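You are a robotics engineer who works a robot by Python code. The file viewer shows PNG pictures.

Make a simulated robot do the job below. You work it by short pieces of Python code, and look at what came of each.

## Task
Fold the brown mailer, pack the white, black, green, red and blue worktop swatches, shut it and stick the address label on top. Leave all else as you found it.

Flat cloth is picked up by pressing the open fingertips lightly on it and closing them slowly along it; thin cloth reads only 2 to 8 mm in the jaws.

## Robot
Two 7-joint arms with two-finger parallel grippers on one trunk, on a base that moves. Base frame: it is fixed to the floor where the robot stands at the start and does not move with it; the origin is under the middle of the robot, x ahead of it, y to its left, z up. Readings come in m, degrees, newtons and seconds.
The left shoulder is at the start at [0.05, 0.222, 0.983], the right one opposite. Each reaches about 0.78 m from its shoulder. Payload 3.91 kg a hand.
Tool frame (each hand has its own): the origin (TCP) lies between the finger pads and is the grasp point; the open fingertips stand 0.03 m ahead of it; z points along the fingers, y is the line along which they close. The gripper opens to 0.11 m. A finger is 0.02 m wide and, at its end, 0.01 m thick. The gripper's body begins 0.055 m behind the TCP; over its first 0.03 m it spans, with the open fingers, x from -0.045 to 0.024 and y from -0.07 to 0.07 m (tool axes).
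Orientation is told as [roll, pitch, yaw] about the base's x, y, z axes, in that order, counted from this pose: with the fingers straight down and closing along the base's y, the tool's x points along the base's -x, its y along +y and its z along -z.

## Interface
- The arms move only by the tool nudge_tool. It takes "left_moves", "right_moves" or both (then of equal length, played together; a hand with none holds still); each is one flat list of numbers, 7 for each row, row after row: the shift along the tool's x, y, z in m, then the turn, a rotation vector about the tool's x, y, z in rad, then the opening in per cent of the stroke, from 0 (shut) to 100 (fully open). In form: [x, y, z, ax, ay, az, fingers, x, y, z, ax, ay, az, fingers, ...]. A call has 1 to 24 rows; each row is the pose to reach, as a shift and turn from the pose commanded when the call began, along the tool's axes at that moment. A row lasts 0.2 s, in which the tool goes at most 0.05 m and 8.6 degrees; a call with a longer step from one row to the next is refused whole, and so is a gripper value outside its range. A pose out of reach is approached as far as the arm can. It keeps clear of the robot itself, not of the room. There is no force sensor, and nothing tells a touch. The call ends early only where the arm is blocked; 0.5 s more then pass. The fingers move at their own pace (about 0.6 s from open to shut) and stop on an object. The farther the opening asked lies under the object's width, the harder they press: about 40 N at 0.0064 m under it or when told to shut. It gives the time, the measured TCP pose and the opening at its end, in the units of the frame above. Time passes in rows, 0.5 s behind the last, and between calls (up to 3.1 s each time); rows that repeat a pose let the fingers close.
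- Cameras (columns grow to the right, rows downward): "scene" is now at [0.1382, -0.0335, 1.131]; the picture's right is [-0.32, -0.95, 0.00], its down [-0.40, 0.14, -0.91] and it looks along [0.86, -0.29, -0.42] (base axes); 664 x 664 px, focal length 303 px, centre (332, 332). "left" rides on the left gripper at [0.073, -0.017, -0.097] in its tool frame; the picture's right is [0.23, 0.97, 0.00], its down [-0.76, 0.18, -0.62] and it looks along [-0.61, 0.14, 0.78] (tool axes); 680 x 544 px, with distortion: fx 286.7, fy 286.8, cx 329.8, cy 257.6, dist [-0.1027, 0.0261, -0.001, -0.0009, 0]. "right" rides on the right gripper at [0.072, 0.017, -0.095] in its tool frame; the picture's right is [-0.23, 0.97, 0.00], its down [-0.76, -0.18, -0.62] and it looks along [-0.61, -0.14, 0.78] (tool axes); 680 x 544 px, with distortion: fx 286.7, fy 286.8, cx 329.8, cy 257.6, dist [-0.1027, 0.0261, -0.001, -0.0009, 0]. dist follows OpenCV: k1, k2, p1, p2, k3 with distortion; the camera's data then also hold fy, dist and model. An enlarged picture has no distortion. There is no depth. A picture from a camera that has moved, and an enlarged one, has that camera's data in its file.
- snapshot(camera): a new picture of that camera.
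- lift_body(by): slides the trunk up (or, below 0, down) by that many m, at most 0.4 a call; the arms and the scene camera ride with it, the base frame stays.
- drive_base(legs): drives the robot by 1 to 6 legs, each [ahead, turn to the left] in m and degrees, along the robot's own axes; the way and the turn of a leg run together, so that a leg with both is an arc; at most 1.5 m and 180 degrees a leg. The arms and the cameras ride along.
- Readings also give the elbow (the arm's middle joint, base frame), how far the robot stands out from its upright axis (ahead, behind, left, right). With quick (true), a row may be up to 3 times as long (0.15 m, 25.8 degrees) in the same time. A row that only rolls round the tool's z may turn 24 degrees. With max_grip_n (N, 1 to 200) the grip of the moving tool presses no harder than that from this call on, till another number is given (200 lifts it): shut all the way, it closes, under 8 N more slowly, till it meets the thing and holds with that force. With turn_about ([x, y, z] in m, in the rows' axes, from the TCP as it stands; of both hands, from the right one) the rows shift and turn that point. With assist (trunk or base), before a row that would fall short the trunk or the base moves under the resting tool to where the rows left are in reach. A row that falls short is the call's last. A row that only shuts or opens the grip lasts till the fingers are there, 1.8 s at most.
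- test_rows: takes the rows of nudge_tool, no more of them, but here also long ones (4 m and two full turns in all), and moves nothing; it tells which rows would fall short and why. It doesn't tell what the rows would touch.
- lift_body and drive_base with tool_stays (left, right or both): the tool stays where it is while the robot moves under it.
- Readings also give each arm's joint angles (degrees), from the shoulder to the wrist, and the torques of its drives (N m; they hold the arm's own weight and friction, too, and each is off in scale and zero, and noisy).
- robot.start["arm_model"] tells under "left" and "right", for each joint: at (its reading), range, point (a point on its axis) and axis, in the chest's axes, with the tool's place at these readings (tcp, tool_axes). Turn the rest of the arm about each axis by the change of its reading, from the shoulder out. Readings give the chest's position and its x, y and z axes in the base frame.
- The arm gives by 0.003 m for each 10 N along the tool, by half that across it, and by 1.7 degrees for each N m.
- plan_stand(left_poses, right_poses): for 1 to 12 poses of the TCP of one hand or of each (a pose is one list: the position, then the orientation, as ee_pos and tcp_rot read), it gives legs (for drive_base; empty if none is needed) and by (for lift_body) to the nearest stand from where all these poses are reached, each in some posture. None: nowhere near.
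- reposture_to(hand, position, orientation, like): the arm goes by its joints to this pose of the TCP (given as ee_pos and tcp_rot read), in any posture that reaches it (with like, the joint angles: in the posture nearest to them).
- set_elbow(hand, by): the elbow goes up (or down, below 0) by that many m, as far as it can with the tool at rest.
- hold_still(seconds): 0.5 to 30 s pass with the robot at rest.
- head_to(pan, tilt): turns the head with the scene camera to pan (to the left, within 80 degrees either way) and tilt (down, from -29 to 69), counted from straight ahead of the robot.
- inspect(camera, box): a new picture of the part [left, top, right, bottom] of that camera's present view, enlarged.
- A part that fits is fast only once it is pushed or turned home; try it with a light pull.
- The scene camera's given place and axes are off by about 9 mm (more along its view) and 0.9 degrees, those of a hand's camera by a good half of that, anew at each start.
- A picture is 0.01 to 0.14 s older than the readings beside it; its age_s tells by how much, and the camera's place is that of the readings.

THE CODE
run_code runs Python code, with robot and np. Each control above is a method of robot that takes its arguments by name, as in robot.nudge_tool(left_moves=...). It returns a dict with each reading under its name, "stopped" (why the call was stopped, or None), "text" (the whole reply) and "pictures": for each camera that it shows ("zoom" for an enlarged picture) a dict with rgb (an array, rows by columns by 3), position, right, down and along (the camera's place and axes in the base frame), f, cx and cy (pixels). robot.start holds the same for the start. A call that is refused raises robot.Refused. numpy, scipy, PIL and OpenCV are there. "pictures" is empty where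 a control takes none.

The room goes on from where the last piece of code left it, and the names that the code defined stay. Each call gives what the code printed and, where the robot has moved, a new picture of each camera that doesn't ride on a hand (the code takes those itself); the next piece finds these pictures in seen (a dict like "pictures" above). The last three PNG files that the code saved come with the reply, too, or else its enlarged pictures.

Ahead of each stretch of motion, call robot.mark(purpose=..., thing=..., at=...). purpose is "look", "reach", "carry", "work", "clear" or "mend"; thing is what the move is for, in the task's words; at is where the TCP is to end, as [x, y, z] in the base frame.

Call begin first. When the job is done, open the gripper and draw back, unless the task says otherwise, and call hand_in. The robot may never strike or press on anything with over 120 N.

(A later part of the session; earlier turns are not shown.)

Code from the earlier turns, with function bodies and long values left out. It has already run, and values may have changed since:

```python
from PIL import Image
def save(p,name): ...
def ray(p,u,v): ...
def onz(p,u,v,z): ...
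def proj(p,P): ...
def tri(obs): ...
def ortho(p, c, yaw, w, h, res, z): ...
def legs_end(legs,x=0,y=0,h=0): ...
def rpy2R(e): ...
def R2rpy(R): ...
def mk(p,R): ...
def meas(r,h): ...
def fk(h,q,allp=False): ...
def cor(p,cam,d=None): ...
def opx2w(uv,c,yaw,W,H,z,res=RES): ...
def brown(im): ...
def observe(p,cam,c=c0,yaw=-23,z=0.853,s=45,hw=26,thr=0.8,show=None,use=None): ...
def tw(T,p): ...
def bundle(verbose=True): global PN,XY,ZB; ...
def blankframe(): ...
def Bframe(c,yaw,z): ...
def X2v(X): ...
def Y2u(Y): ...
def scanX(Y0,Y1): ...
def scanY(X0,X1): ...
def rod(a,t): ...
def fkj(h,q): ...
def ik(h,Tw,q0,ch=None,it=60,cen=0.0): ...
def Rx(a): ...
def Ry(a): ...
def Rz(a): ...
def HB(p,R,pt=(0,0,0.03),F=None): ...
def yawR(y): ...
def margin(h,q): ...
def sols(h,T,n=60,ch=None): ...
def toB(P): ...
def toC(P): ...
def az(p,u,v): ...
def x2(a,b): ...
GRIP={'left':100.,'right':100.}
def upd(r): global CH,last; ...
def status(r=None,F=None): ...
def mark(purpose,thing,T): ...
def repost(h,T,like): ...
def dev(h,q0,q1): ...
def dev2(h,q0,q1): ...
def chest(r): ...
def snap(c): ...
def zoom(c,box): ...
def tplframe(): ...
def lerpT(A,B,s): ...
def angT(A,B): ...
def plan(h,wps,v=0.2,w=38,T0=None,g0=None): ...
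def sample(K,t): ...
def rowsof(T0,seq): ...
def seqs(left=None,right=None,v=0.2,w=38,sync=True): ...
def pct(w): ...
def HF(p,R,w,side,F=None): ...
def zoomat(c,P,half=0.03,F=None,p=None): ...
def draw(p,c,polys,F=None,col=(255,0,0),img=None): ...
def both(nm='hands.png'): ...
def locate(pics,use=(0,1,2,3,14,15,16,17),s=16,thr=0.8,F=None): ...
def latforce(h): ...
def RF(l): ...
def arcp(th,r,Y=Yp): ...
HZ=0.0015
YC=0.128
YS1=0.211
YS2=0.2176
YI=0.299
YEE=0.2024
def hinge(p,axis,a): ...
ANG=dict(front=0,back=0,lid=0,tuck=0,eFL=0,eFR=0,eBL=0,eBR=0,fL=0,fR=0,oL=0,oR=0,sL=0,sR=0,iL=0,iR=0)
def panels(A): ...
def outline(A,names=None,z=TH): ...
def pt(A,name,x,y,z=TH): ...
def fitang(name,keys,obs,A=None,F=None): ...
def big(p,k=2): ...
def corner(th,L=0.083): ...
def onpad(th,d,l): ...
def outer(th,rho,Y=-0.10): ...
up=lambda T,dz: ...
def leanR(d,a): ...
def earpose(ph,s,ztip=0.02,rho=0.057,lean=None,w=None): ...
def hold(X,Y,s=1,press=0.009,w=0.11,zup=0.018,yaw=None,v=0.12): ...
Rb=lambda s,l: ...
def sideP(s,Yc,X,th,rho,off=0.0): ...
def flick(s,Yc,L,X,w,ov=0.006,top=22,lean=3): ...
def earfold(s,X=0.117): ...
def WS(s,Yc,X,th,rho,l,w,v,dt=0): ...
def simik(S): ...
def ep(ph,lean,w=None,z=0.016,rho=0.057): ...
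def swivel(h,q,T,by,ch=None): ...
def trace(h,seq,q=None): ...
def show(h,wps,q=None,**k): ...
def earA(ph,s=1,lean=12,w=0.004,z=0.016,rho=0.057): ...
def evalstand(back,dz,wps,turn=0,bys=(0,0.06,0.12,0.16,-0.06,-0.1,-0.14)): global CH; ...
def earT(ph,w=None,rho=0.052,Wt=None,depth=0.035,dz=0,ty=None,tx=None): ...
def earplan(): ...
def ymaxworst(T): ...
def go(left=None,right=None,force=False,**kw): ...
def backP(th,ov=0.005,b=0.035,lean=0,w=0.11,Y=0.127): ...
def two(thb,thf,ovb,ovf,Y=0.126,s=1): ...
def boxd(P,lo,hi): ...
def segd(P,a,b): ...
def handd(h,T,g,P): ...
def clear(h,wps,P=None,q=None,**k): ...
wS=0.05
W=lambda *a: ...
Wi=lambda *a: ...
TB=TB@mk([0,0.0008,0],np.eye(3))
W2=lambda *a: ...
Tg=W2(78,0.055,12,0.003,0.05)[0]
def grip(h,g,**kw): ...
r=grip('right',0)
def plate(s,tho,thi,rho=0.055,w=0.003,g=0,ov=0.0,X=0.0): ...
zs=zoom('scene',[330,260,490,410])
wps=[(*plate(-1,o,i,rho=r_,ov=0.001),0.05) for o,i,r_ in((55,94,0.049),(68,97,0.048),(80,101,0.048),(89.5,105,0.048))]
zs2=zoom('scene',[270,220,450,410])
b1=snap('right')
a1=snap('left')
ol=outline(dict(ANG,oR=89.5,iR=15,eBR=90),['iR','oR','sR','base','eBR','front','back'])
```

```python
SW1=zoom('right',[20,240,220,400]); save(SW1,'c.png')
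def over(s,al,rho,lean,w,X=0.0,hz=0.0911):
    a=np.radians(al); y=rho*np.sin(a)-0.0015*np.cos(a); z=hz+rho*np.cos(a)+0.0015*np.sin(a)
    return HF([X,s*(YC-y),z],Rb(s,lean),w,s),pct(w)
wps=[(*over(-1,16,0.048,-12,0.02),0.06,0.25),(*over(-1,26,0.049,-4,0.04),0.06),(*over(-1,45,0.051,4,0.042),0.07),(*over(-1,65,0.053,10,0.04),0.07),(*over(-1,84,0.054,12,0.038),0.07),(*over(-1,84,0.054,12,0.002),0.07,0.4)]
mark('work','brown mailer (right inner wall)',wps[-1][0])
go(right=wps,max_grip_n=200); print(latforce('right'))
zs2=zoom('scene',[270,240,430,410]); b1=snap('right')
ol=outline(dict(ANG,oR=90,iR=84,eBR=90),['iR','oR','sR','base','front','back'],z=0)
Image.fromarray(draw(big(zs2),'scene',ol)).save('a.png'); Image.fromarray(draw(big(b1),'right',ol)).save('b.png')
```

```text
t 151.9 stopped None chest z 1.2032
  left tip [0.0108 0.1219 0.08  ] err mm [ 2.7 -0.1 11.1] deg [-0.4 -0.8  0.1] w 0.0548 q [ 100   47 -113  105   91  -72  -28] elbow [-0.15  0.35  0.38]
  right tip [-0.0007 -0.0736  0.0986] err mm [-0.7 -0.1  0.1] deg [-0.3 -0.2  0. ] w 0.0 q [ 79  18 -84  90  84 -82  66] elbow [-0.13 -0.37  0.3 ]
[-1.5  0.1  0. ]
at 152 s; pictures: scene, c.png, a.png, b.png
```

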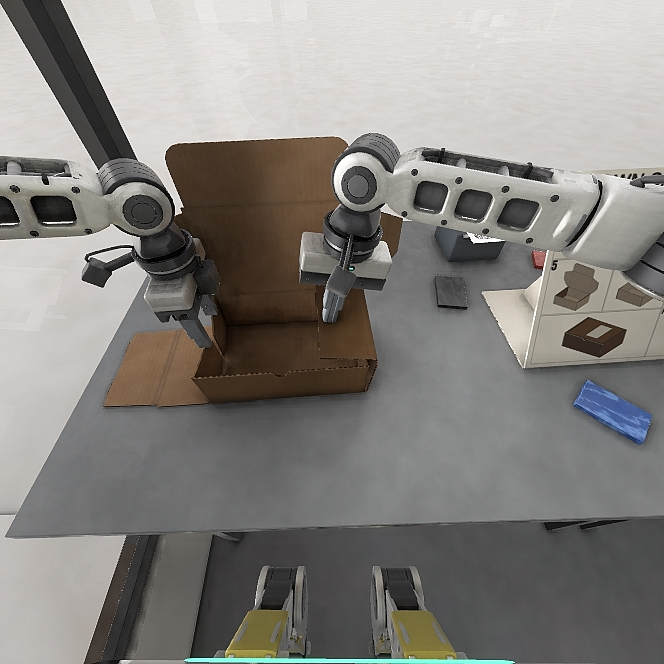

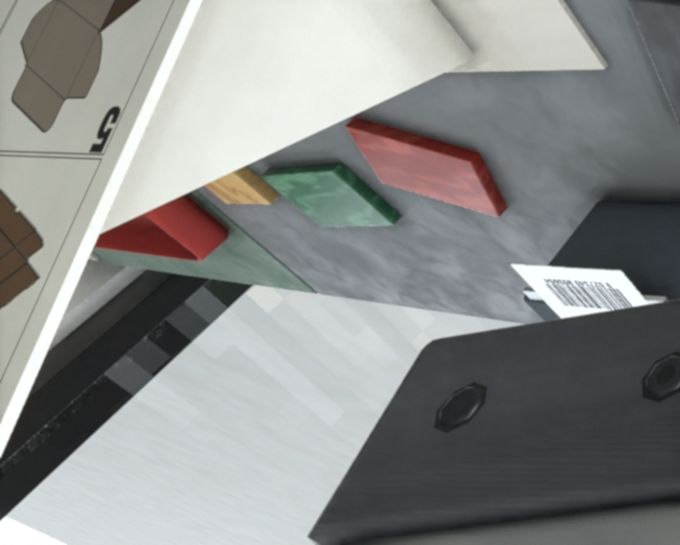

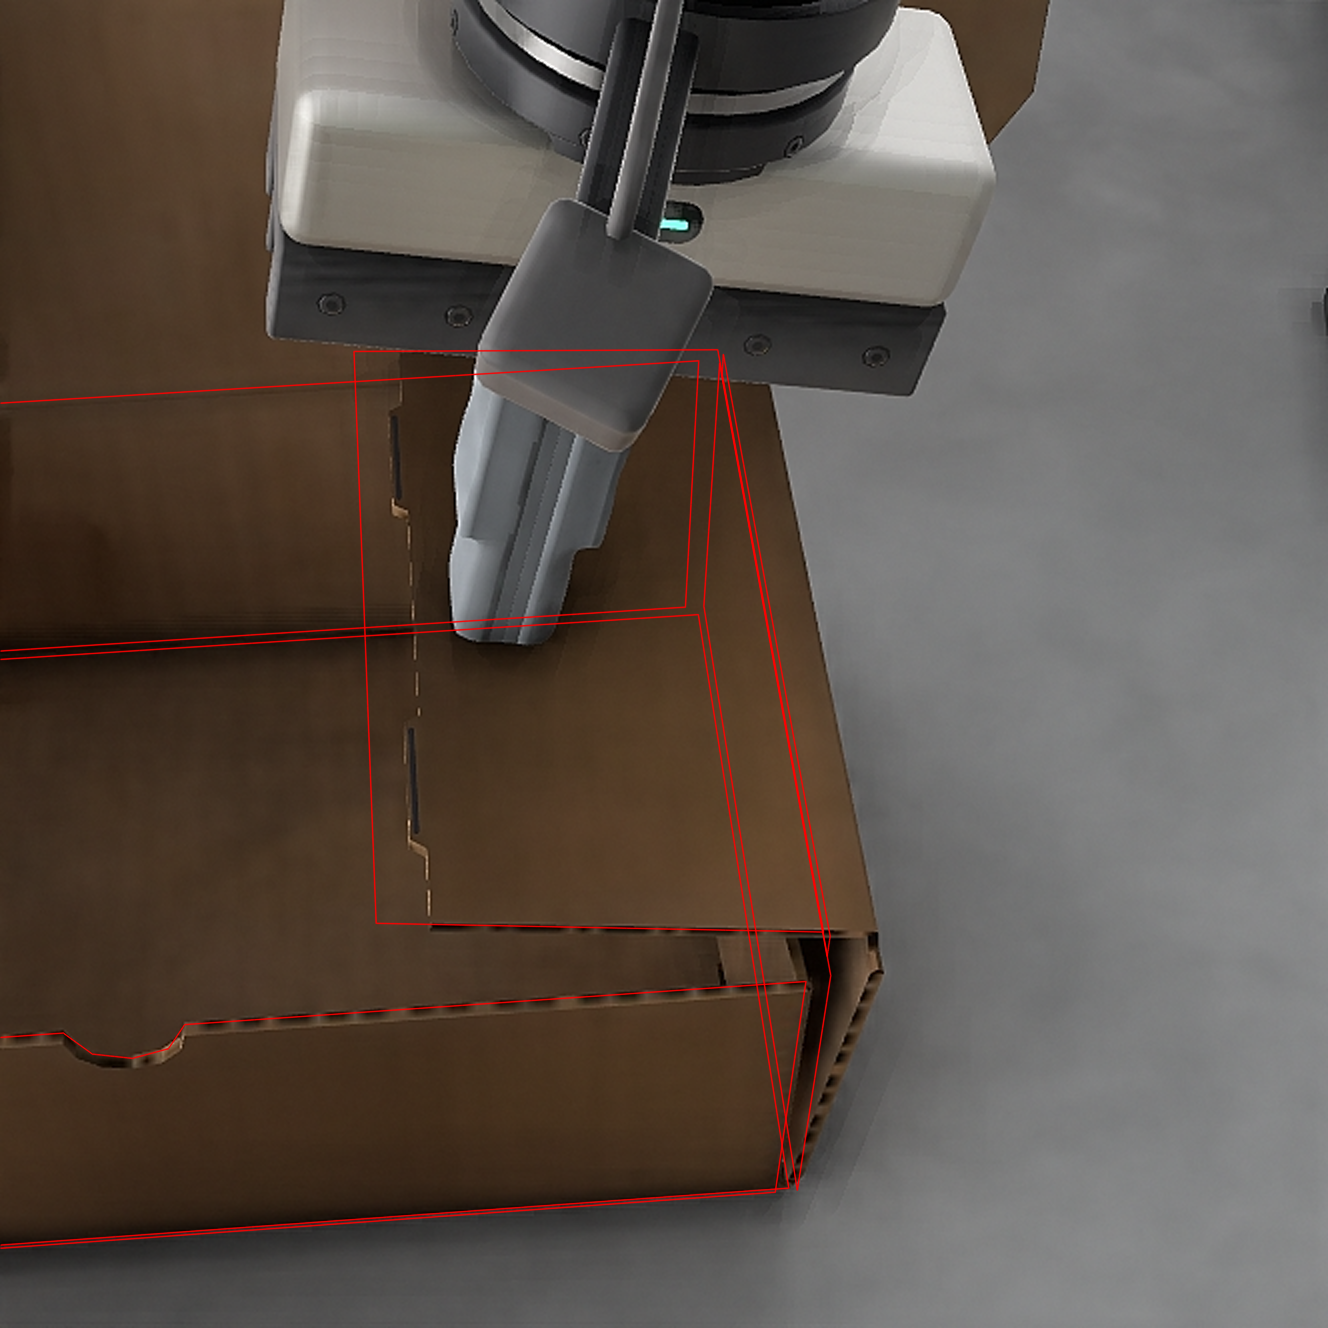

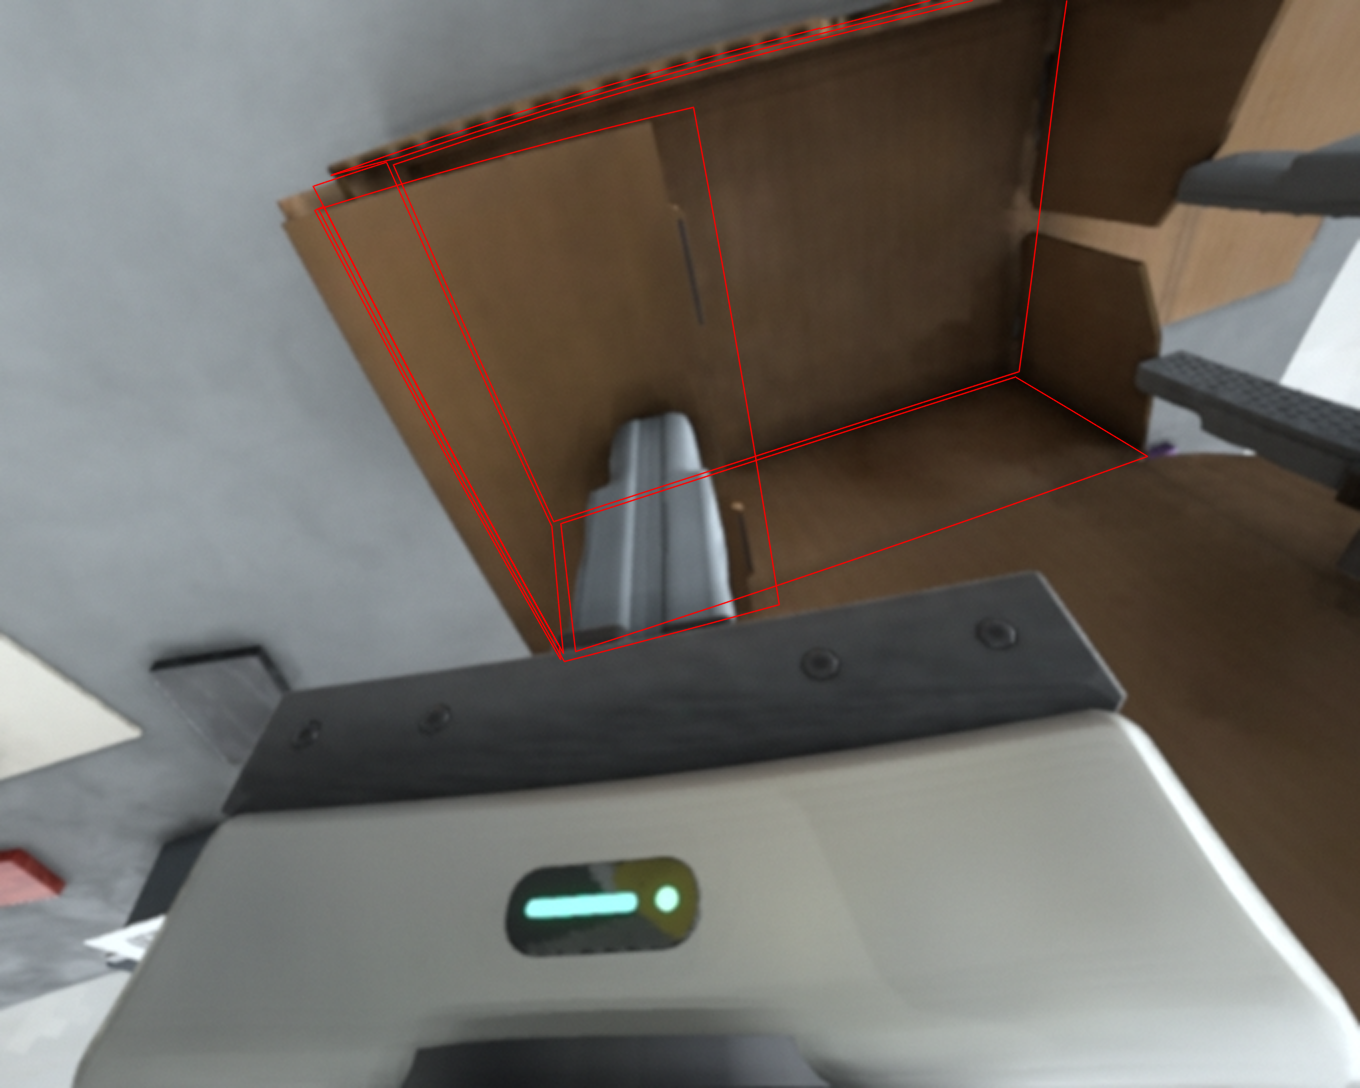

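```python
import inspect as _insp
status()
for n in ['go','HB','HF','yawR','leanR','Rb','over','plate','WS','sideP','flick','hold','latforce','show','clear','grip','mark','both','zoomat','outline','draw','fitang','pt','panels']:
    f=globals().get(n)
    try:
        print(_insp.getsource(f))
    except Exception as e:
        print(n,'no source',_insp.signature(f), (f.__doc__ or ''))
print(ANG)
```

```text
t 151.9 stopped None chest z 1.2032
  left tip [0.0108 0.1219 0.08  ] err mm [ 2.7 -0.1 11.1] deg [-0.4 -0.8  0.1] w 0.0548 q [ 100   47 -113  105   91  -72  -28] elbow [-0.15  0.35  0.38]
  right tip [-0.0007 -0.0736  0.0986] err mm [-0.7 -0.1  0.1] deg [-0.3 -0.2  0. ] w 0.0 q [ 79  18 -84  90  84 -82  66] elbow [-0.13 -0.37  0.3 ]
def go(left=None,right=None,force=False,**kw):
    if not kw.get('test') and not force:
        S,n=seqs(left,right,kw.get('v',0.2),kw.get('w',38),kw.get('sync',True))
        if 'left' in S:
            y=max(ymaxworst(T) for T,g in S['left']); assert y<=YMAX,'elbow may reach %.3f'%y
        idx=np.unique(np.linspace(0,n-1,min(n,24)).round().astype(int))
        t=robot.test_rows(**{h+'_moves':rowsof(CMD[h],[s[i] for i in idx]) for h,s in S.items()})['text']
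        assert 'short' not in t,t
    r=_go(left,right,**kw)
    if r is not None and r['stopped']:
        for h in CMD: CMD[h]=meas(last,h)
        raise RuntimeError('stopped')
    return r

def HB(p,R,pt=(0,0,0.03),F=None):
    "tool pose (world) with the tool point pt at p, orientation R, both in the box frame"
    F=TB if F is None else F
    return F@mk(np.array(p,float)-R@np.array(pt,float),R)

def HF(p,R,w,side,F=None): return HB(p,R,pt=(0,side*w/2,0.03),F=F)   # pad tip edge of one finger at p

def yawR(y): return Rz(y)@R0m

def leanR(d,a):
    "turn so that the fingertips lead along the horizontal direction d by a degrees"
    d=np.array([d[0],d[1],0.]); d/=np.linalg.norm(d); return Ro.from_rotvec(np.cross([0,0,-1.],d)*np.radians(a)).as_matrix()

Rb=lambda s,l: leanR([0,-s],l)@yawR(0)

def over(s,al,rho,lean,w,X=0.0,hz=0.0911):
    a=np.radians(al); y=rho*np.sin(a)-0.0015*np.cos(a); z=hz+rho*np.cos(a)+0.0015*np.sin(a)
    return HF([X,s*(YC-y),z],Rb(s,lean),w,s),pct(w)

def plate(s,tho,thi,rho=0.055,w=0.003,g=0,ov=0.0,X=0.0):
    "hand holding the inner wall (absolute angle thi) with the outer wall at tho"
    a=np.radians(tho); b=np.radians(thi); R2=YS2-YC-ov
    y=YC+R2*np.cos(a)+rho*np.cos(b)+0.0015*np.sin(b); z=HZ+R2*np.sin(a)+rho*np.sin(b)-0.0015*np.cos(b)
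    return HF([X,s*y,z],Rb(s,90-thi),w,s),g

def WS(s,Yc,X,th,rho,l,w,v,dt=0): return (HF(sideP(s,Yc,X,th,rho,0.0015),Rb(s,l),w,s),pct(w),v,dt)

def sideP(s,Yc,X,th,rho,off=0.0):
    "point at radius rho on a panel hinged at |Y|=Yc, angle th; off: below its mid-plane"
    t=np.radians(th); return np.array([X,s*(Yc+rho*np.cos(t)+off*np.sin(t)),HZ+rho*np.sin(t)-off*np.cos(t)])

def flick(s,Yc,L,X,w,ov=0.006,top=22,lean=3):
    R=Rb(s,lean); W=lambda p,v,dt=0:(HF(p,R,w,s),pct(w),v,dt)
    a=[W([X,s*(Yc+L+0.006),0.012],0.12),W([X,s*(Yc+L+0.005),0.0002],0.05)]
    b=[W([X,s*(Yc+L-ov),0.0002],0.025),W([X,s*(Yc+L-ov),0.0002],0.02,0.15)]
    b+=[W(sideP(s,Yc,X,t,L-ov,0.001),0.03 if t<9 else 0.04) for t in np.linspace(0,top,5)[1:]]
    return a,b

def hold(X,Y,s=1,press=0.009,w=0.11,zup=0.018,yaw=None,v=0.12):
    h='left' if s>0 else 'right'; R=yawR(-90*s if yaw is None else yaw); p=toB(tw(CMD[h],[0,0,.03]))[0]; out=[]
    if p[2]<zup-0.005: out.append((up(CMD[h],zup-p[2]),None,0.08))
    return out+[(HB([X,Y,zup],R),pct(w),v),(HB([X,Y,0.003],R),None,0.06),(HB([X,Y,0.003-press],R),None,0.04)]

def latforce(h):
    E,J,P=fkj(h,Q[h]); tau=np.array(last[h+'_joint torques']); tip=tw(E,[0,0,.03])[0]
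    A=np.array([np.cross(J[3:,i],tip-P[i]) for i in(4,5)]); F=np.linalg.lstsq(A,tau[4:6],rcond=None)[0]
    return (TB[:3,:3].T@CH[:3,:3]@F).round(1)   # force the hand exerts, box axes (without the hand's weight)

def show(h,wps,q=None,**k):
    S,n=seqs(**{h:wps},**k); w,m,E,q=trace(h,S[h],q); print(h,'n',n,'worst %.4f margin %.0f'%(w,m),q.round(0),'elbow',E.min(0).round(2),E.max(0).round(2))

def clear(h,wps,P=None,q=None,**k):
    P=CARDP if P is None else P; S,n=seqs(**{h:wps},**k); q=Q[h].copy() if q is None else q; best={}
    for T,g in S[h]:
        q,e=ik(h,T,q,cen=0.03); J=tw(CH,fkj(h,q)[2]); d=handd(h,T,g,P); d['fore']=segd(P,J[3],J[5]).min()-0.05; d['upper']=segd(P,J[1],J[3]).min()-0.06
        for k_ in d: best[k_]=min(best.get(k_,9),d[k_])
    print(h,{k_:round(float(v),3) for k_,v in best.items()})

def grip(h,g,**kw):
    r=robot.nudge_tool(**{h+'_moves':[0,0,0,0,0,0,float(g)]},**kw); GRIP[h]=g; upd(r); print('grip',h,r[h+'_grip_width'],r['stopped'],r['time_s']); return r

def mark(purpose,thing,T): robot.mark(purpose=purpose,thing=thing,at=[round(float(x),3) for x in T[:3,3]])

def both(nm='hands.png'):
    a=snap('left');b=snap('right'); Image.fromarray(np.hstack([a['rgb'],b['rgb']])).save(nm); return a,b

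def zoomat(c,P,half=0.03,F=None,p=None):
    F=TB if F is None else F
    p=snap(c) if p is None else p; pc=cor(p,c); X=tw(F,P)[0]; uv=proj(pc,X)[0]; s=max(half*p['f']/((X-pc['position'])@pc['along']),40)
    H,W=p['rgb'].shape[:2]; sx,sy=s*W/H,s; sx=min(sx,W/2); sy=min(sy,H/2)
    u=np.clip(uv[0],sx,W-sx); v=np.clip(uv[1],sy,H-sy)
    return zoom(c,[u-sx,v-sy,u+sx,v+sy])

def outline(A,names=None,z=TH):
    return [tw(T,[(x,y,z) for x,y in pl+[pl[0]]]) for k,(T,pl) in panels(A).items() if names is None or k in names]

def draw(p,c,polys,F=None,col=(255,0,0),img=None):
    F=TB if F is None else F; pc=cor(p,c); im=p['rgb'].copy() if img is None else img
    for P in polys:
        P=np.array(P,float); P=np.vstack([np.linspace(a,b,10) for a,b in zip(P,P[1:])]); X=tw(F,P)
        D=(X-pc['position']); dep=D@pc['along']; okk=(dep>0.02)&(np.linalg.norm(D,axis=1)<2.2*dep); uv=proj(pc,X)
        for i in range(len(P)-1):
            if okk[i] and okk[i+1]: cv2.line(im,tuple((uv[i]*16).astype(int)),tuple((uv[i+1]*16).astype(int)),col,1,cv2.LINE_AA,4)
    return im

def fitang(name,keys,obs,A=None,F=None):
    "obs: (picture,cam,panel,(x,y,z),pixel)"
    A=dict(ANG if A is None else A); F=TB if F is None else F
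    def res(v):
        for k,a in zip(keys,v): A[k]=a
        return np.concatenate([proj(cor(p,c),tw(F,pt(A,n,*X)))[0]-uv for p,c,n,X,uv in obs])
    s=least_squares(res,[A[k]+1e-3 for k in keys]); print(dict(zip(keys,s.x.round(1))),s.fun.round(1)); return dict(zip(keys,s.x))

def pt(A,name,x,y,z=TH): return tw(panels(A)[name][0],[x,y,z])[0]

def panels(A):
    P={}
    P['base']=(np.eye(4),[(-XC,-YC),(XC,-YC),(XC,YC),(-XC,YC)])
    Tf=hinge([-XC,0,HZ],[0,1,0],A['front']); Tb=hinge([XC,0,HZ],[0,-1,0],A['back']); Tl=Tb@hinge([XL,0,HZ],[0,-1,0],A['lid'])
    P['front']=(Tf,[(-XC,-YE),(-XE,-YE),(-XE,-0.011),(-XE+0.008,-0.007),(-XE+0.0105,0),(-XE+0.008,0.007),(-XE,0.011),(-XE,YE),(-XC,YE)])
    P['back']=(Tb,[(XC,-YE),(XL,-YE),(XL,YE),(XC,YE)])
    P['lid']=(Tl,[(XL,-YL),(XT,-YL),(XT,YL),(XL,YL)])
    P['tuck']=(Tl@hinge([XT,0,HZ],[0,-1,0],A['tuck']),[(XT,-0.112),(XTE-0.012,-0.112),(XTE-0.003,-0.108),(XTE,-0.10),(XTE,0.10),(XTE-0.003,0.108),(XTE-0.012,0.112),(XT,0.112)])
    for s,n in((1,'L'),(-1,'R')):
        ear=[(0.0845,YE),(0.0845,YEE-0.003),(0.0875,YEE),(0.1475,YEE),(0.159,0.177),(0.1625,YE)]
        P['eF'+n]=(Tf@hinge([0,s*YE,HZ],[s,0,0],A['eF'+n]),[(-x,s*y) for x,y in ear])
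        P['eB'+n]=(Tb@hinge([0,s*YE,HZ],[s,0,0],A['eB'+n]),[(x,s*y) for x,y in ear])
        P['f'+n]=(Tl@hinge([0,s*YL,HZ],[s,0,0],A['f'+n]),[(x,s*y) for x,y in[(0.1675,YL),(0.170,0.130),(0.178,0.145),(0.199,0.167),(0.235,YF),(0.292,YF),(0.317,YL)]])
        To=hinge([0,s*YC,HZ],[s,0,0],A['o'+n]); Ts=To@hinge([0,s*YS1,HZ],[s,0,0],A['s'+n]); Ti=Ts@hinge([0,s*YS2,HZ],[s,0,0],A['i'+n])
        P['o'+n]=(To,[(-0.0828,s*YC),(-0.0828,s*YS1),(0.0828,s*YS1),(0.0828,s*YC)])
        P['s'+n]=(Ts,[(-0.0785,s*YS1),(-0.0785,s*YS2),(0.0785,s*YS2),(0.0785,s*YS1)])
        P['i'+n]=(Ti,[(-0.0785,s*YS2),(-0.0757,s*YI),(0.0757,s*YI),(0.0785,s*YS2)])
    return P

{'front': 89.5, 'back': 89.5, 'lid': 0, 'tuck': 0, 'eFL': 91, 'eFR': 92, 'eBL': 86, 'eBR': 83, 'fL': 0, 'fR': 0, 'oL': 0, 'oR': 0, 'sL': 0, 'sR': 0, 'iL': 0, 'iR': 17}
at 152 s; pictures: none, as the robot has not moved
```

```python
s_=snap('scene'); save(s_,'sc.png'); a,b=both()
print(latforce('right'),latforce('left'))
z=zoomat('scene',[0,-0.08,0.06],0.14); save(z,'z.png')
```

```text
[-1.5  0.1  0. ] [ 0.1  2.2 -0. ]
at 152 s; pictures: sc.png, hands.png, z.png
```

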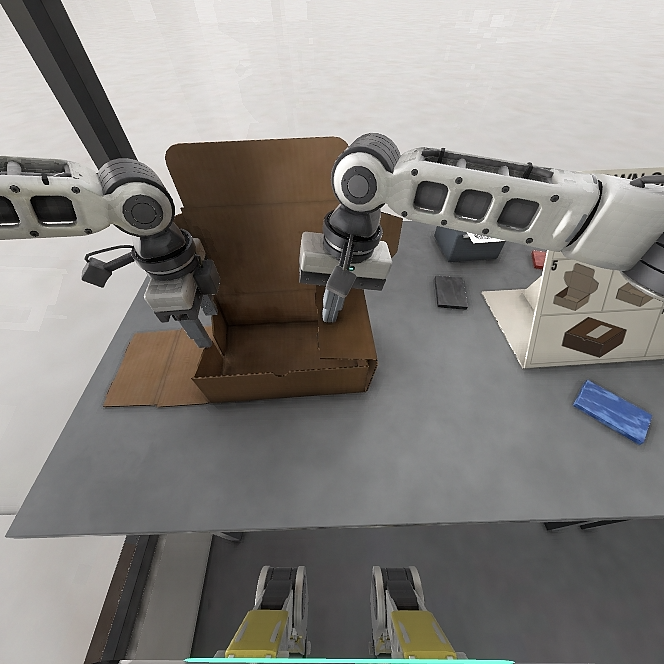

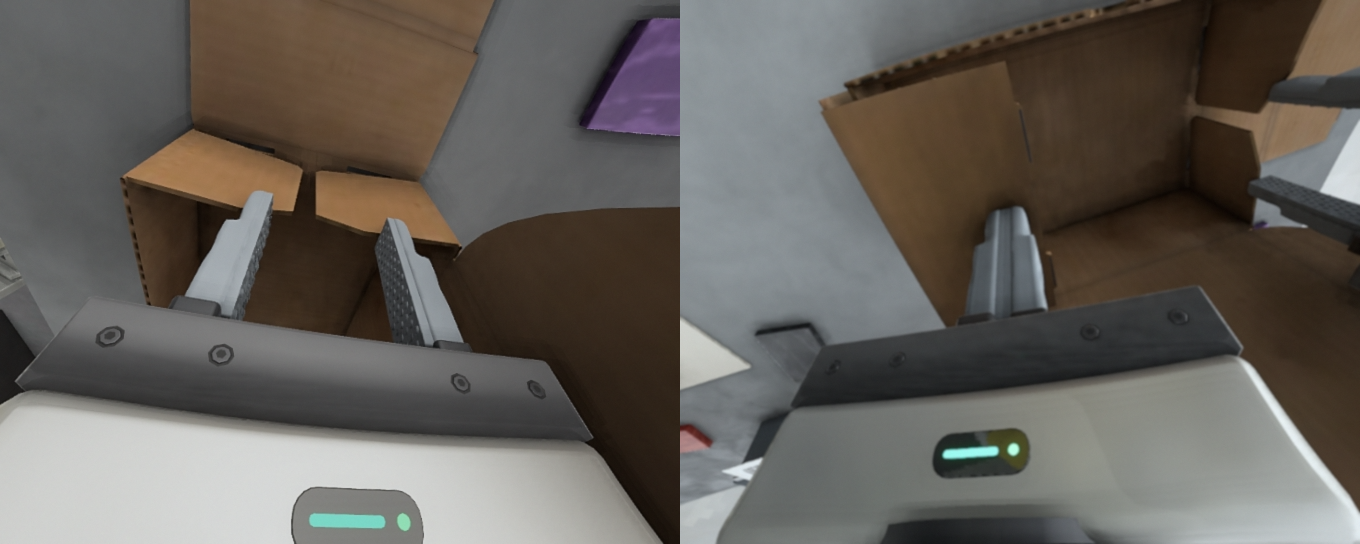

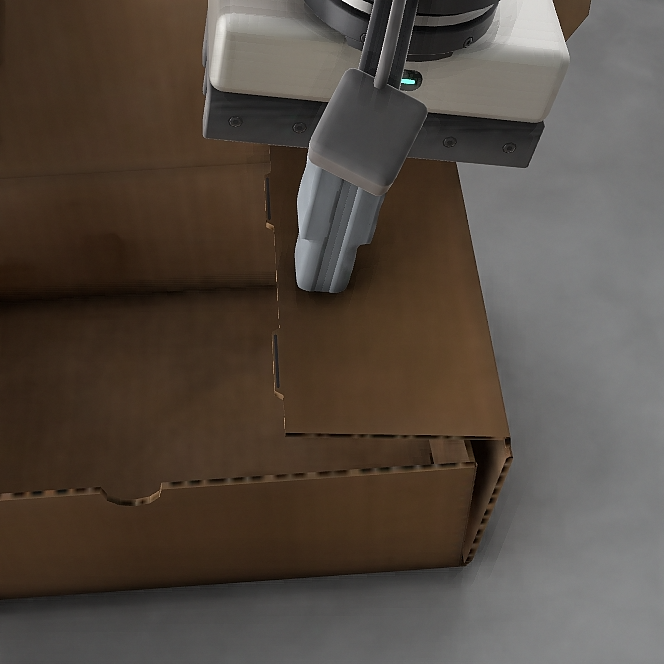

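```python
def PW(s,y,z,yo,v=0.04,lean=0,X=0.0,dt=0):
    "inner pad tip edge y inward of the outer wall's mid-plane at height z; outer pad yo outside it"
    w=y+yo
    return (HF([X,s*(YC-y),z],Rb(s,lean),w,-s),pct(w),v,dt)
s=-1
wps=[PW(s,0.053,0.0975,-0.053+0.016,lean=6,dt=0.6),PW(s,0.052,0.096,-0.052+0.045,lean=0,dt=0.6),PW(s,0.052,0.095,0.026,dt=0.8),PW(s,0.054,0.080,0.025,v=0.03),PW(s,0.052,0.066,0.006,v=0.025,dt=0.8)]
print([toB(tw(T,[0,0,.03]))[0].round(4) for T,*_ in wps],[round(w_[1],1) for w_ in wps])
show('right',wps); clear('right',wps)
mark('work','mailer: right inner wall',wps[-1][0])
r=go(right=wps)
print(latforce('right'),latforce('left'))
a,b=both(); z=zoomat('scene',[0,-0.08,0.06],0.14); save(z,'z.png')
```

```text
[array([ 0.    , -0.083 ,  0.0967]), array([ 0.    , -0.0985,  0.096 ]), array([ 0.   , -0.115,  0.095]), array([ 0.    , -0.1135,  0.08  ]), array([ 0.   , -0.105,  0.066])] [14.5, 40.9, 70.9, 71.8, 52.7]
right n 17 worst 0.0001 margin 25 [ 80.  16. -90.  87.  81. -87.  67.] elbow [-0.07 -0.37  0.3 ] [-0.06 -0.35  0.32]
right {'fing': 0.235, 'body': 0.218, 'cam': 0.295, 'wrist': 0.25, 'fore': 0.159, 'upper': 0.155}
t 155.6 stopped None chest z 1.2051
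  left tip [0.011  0.1221 0.0801] err mm [ 2.9  0.1 11.2] deg [-0.3 -0.9  0.2] w 0.0554 q [ 100   47 -113  105   91  -72  -28] elbow [-0.15  0.35  0.38]
  right tip [ 0.002  -0.1063  0.067 ] err mm [ 2.  -1.3  1. ] deg [-0.7 -0.1 -0.2] w 0.0582 q [ 80  16 -90  87  81 -87  68] elbow [-0.13 -0.36  0.31]
[ 0.3  4.8 -0.1] [-0.9  1.2 -0. ]
at 156 s; pictures: scene, hands.png, z.png
```

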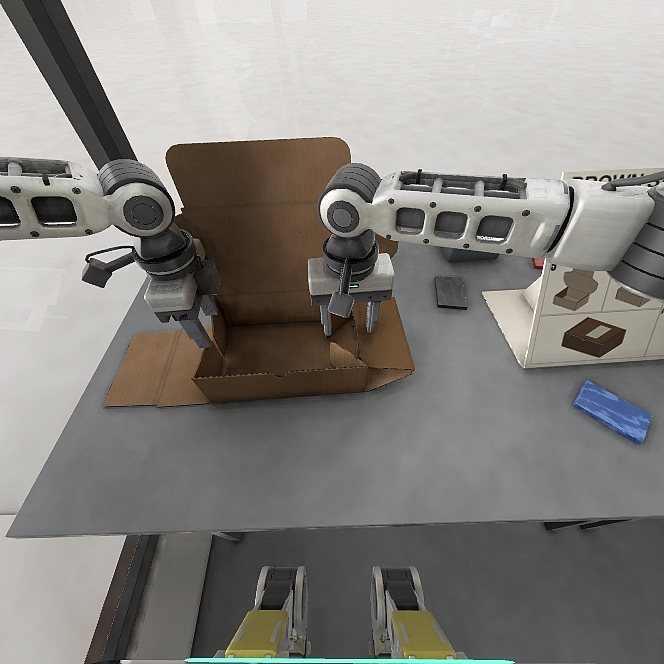

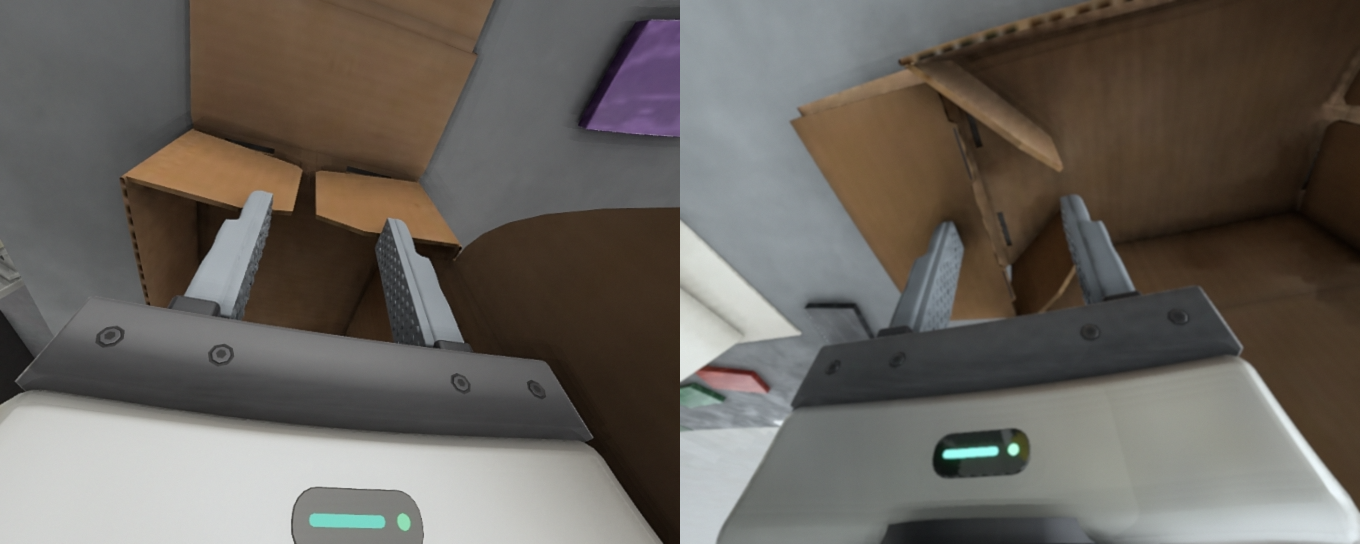

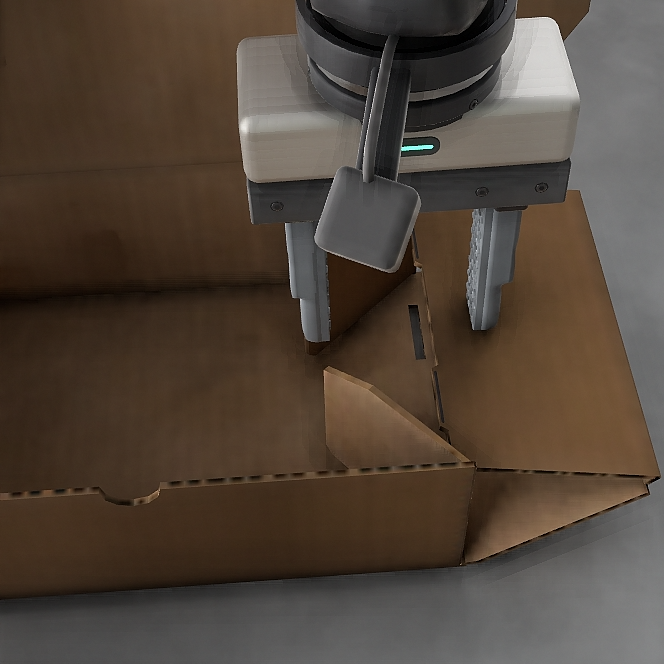

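```python
A=dict(ANG); A.update(oR=45,sR=0,iR=135,eFR=130,eBR=130)
obs=[(z,'scene','oR',(-0.0828,-YS1,0.0015),(648,488)),(z,'scene','iR',(-0.0785,-YS2,0.0),(660,478)),(b,'right','iR',(-0.0785,-YS2,0.0),(791-680,121)),(b,'right','oR',(-0.0828,-YS1,0.0015),(798-680,109)),
 (z,'scene','eFR',(-0.1475,-YEE,0.0015),(327,370)),(b,'right','eFR',(-0.1475,-YEE,0.0015),(1060-680,168))]
f_=fitang('x',['oR','eFR'],obs,A); A.update(f_)
A['iR']=180-A['oR']-3
im1=draw(z,'scene',outline(A,['oR','sR','iR','eFR','eBR','front'],0.0015)); im2=draw(big(b),'right',outline(A,['oR','sR','iR','eFR','eBR','front'],0.0015))
Image.fromarray(im1).save('z.png'); Image.fromarray(im2).save('b.png')
```

```text
{'oR': np.float64(36.7), 'eFR': np.float64(131.6)} [-2.4  5.8 -0.3 -2.1 -5.1  1.6 -2.1 -1.  -4.8 -2.7  1.6  4.1]
at 156 s; pictures: z.png, b.png
```

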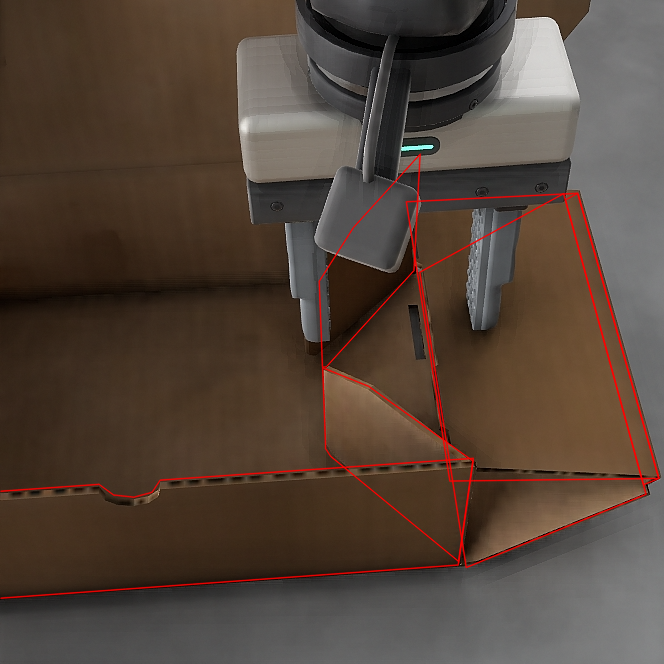

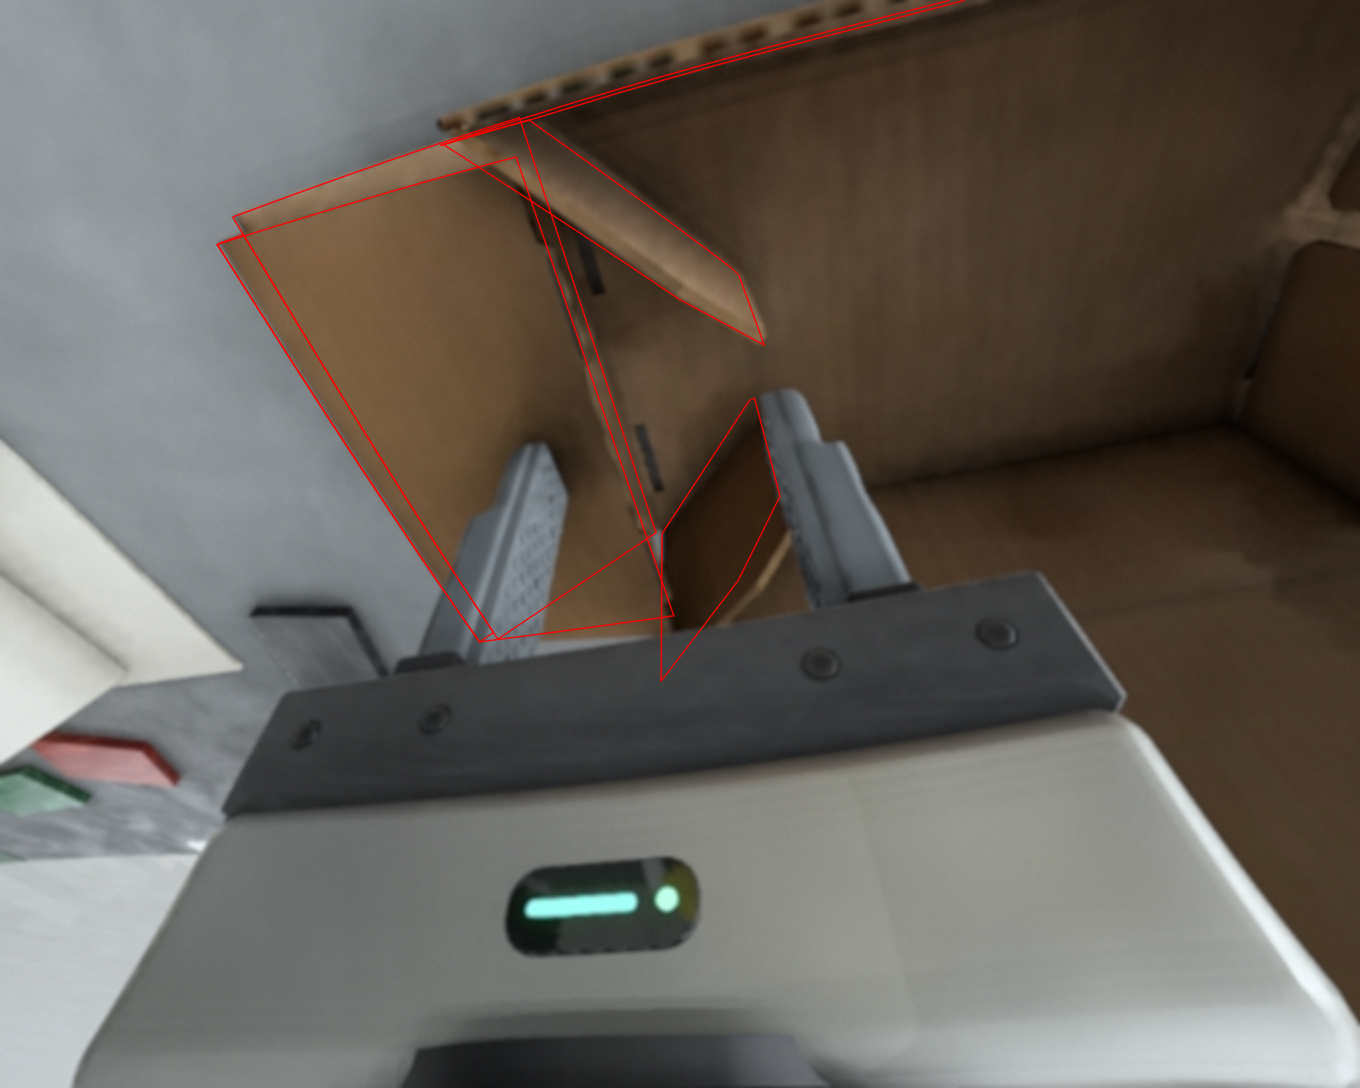

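```python
def PO(s,y,z,L,w,v=0.04,X=0.0,dt=0):
    "outer pad tip edge y inward of the outer wall's nominal mid-plane, height z"
    return (HF([X,s*(YC-y),z],Rb(s,L),w,s),pct(w),v,dt)
def PI(s,y,z,L,w,v=0.04,X=0.0,dt=0):
    return (HF([X,s*(YC-y),z],Rb(s,L),w,-s),pct(w),v,dt)
wps=[PO(s,-0.009,0.083,10,0.058),PO(s,-0.019,0.104,22,0.058),PO(s,-0.036,0.119,32,0.058,0.05),PO(s,-0.060,0.127,38,0.058,0.06),PO(s,-0.100,0.124,40,0.058,0.08)]
show('right',wps); clear('right',wps)
nx=[PI(s,-0.06,0.12,42,0.07),PI(s,-0.02,0.10,45,0.07)]
show('right',wps+nx); clear('right',wps+nx)
go(right=wps+nx,test=True)
```

```text
right n 15 worst 0.0000 margin 30 [ 67.  50. -68.  97. 108. -72.  35.] elbow [-0.16 -0.51  0.28] [-0.07 -0.37  0.31]
right {'fing': 0.114, 'body': 0.055, 'cam': 0.124, 'wrist': 0.069, 'fore': 0.069, 'upper': 0.157}
right n 27 worst 0.0001 margin 30 [ 59.  46. -69.  93. 107. -62.  29.] elbow [-0.17 -0.52  0.25] [-0.07 -0.37  0.31]
right {'fing': 0.096, 'body': 0.035, 'cam': 0.097, 'wrist': 0.04, 'fore': 0.04, 'upper': 0.157}
rows 27
 ik right worst 0.0001 margin 30 [ 59.  46. -69.  93. 107. -62.  29.] elbow [-0.17 -0.52  0.25] [-0.07 -0.37  0.31]
every row is in reach
at 156 s; pictures: scene
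```

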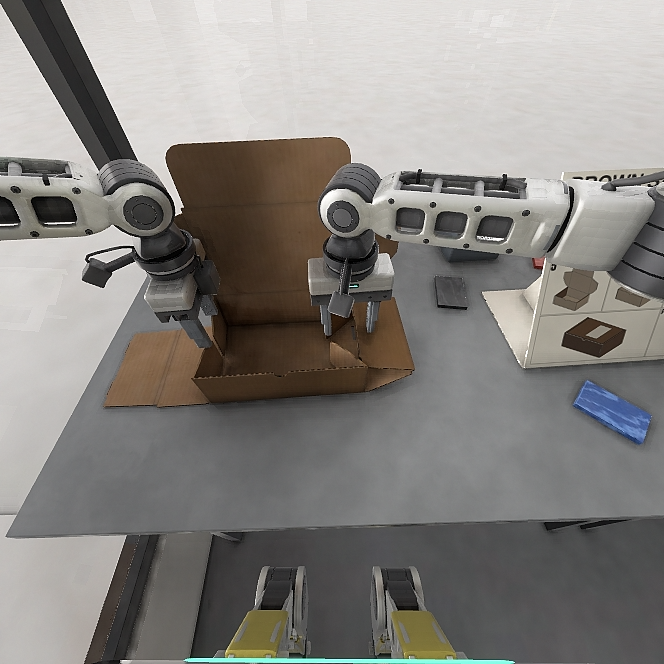

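```python
mark('mend','mailer: right side wall',wps[-1][0])
r=go(right=wps)
a,b=both(); z=zoomat('scene',[0,-0.12,0.07],0.14); save(z,'z.png')
```

```text
t 159.8 stopped None chest z 1.2013
  left tip [0.0109 0.1223 0.08  ] err mm [ 2.9  0.3 11.1] deg [-0.3 -0.9  0.1] w 0.0549 q [ 100   47 -113  105   91  -72  -28] elbow [-0.15  0.35  0.38]
  right tip [-0.0003 -0.2042  0.142 ] err mm [-0.3  1.6 -0.7] deg [-0.1 -0.2 -0.3] w 0.0574 q [ 68  50 -67  97 108 -72  36] elbow [-0.24 -0.51  0.29]
at 160 s; pictures: scene, hands.png, z.png
```

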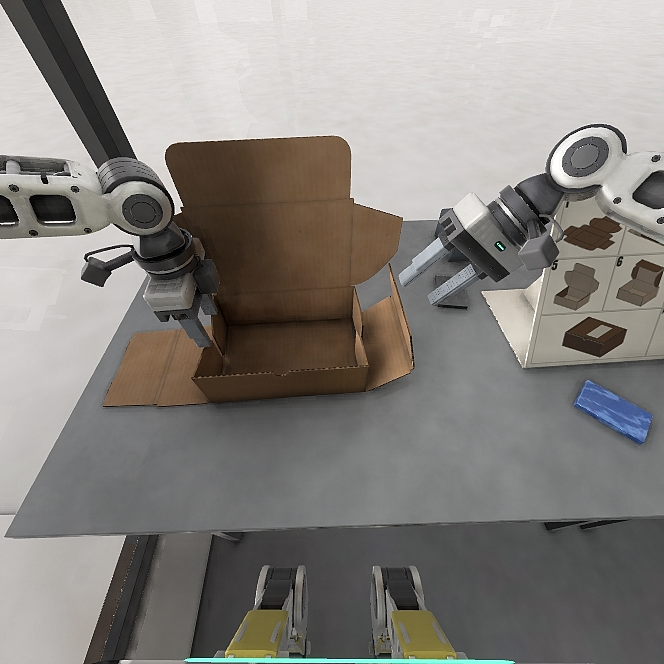

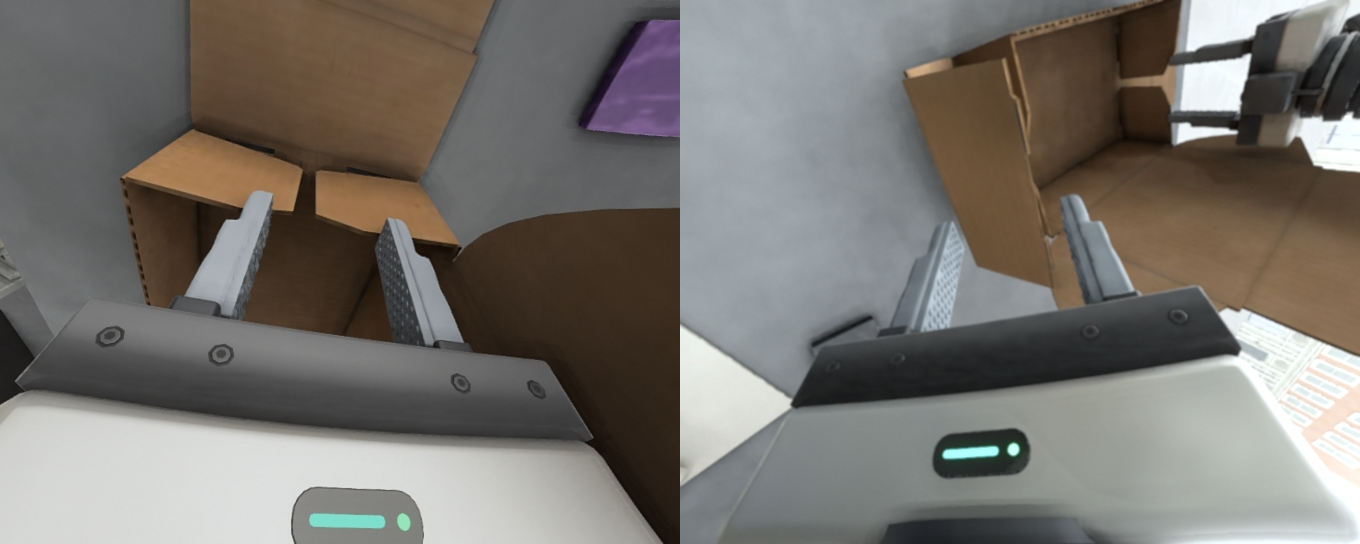

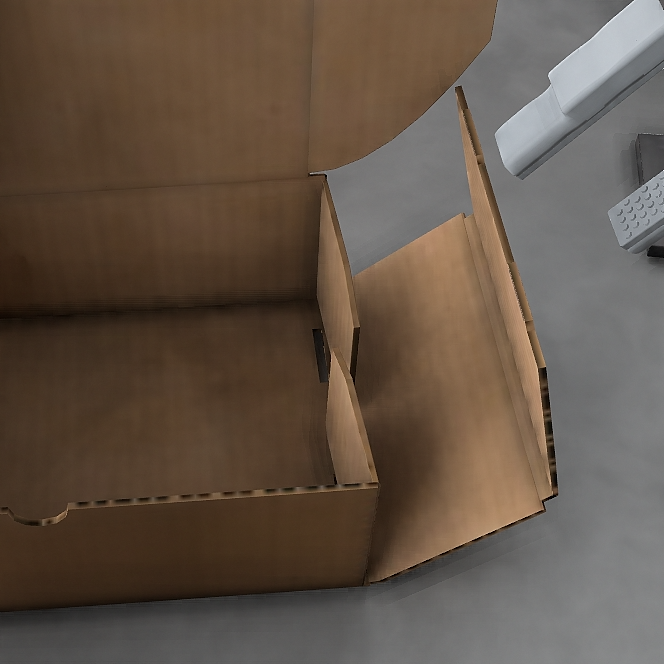

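```python
A=dict(ANG); A.update(oR=38,sR=0,iR=72)
obs=[(z,'scene','iR',(-0.0785,-YS2,0.0015),(553,496)),(z,'scene','iR',(-0.0757,-YI,0.0015),(543,368)),(z,'scene','iR',(0.0757,-YI,0.0015),(458,87)),(b,'right','iR',(-0.0757,-YI,0.0),(1003-680,59)),(b,'right','iR',(-0.0785,-YS2,0.0),(904-680,80)),
 (z,'scene','eFR',(-0.1475,-YEE,0.0015),(334,349)),(z,'scene','eBR',(0.1475,-YEE,0.0015),(357,328))]
f_=fitang('x',['oR','iR','eFR','eBR'],obs,A); A.update(f_)
im1=draw(z,'scene',outline(A,['oR','sR','iR','eFR','eBR','front','back'],0.0015)); Image.fromarray(im1).save('z.png')
ANG.update(f_)
```

```text
{'oR': np.float64(39.6), 'iR': np.float64(63.9), 'eFR': np.float64(94.1), 'eBR': np.float64(85.9)} [ 1.  -1.5 -1.  -1.8 -0.5 -2.4 -1.5 -0.7 -4.  -0.4 -0.4 -3.  -0.  -0.3]
at 160 s; pictures: z.png
```

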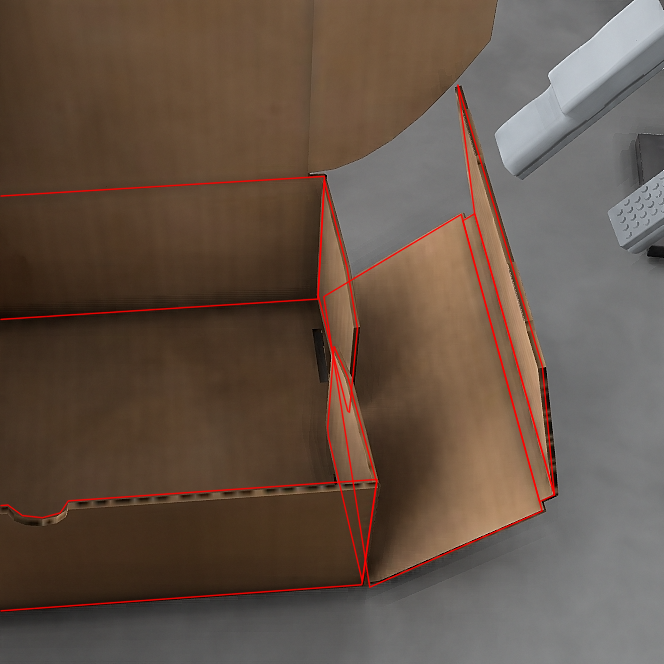

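```python
def cage(s,L=42,w=0.055,zc=0.106,y0=-0.072):
    c=np.array([np.cos(np.radians(L)),np.sin(np.radians(L))]); zi=zc-0.01*c[1]; zo=zi-w*c[1]
    return [PI(s,y0,0.135,L,w,0.08),PI(s,y0,zi+0.003,L,w,0.08),PO(s,-0.055,zo+0.001,L,w,0.05),PO(s,-0.003,zo-0.001,L,w,0.04)]
wps=cage(s)+[PO(s,-0.0025,0.058,22,0.055,0.04,dt=0.8)]
show('right',wps); clear('right',wps)
mark('work','mailer: right side wall',wps[-1][0])
r=go(right=wps)
print(latforce('right'),latforce('left'))
a,b=both(); z=zoomat('scene',[0,-0.10,0.07],0.14); save(z,'z.png')
```

```text
right n 21 worst 0.0001 margin 43 [ 73.  29. -82.  94.  87. -72.  58.] elbow [-0.17 -0.52  0.24] [-0.09 -0.42  0.28]
right {'fing': 0.095, 'body': 0.027, 'cam': 0.088, 'wrist': 0.031, 'fore': 0.031, 'upper': 0.156}
t 164.4 stopped None chest z 1.2007
  left tip [0.0108 0.1224 0.08  ] err mm [ 2.8  0.4 11.1] deg [-0.3 -0.8  0.2] w 0.055 q [ 100   47 -113  105   91  -72  -28] elbow [-0.14  0.35  0.38]
  right tip [ 0.0003 -0.1035  0.0681] err mm [ 0.3  1.5 -0.2] deg [-0.2  0.  -0.2] w 0.0549 q [ 73  29 -83  94  87 -71  58] elbow [-0.16 -0.42  0.27]
[-0.6  1.4  0.5] [-0.1  1.3 -0. ]
at 164 s; pictures: scene, hands.png, z.png
```

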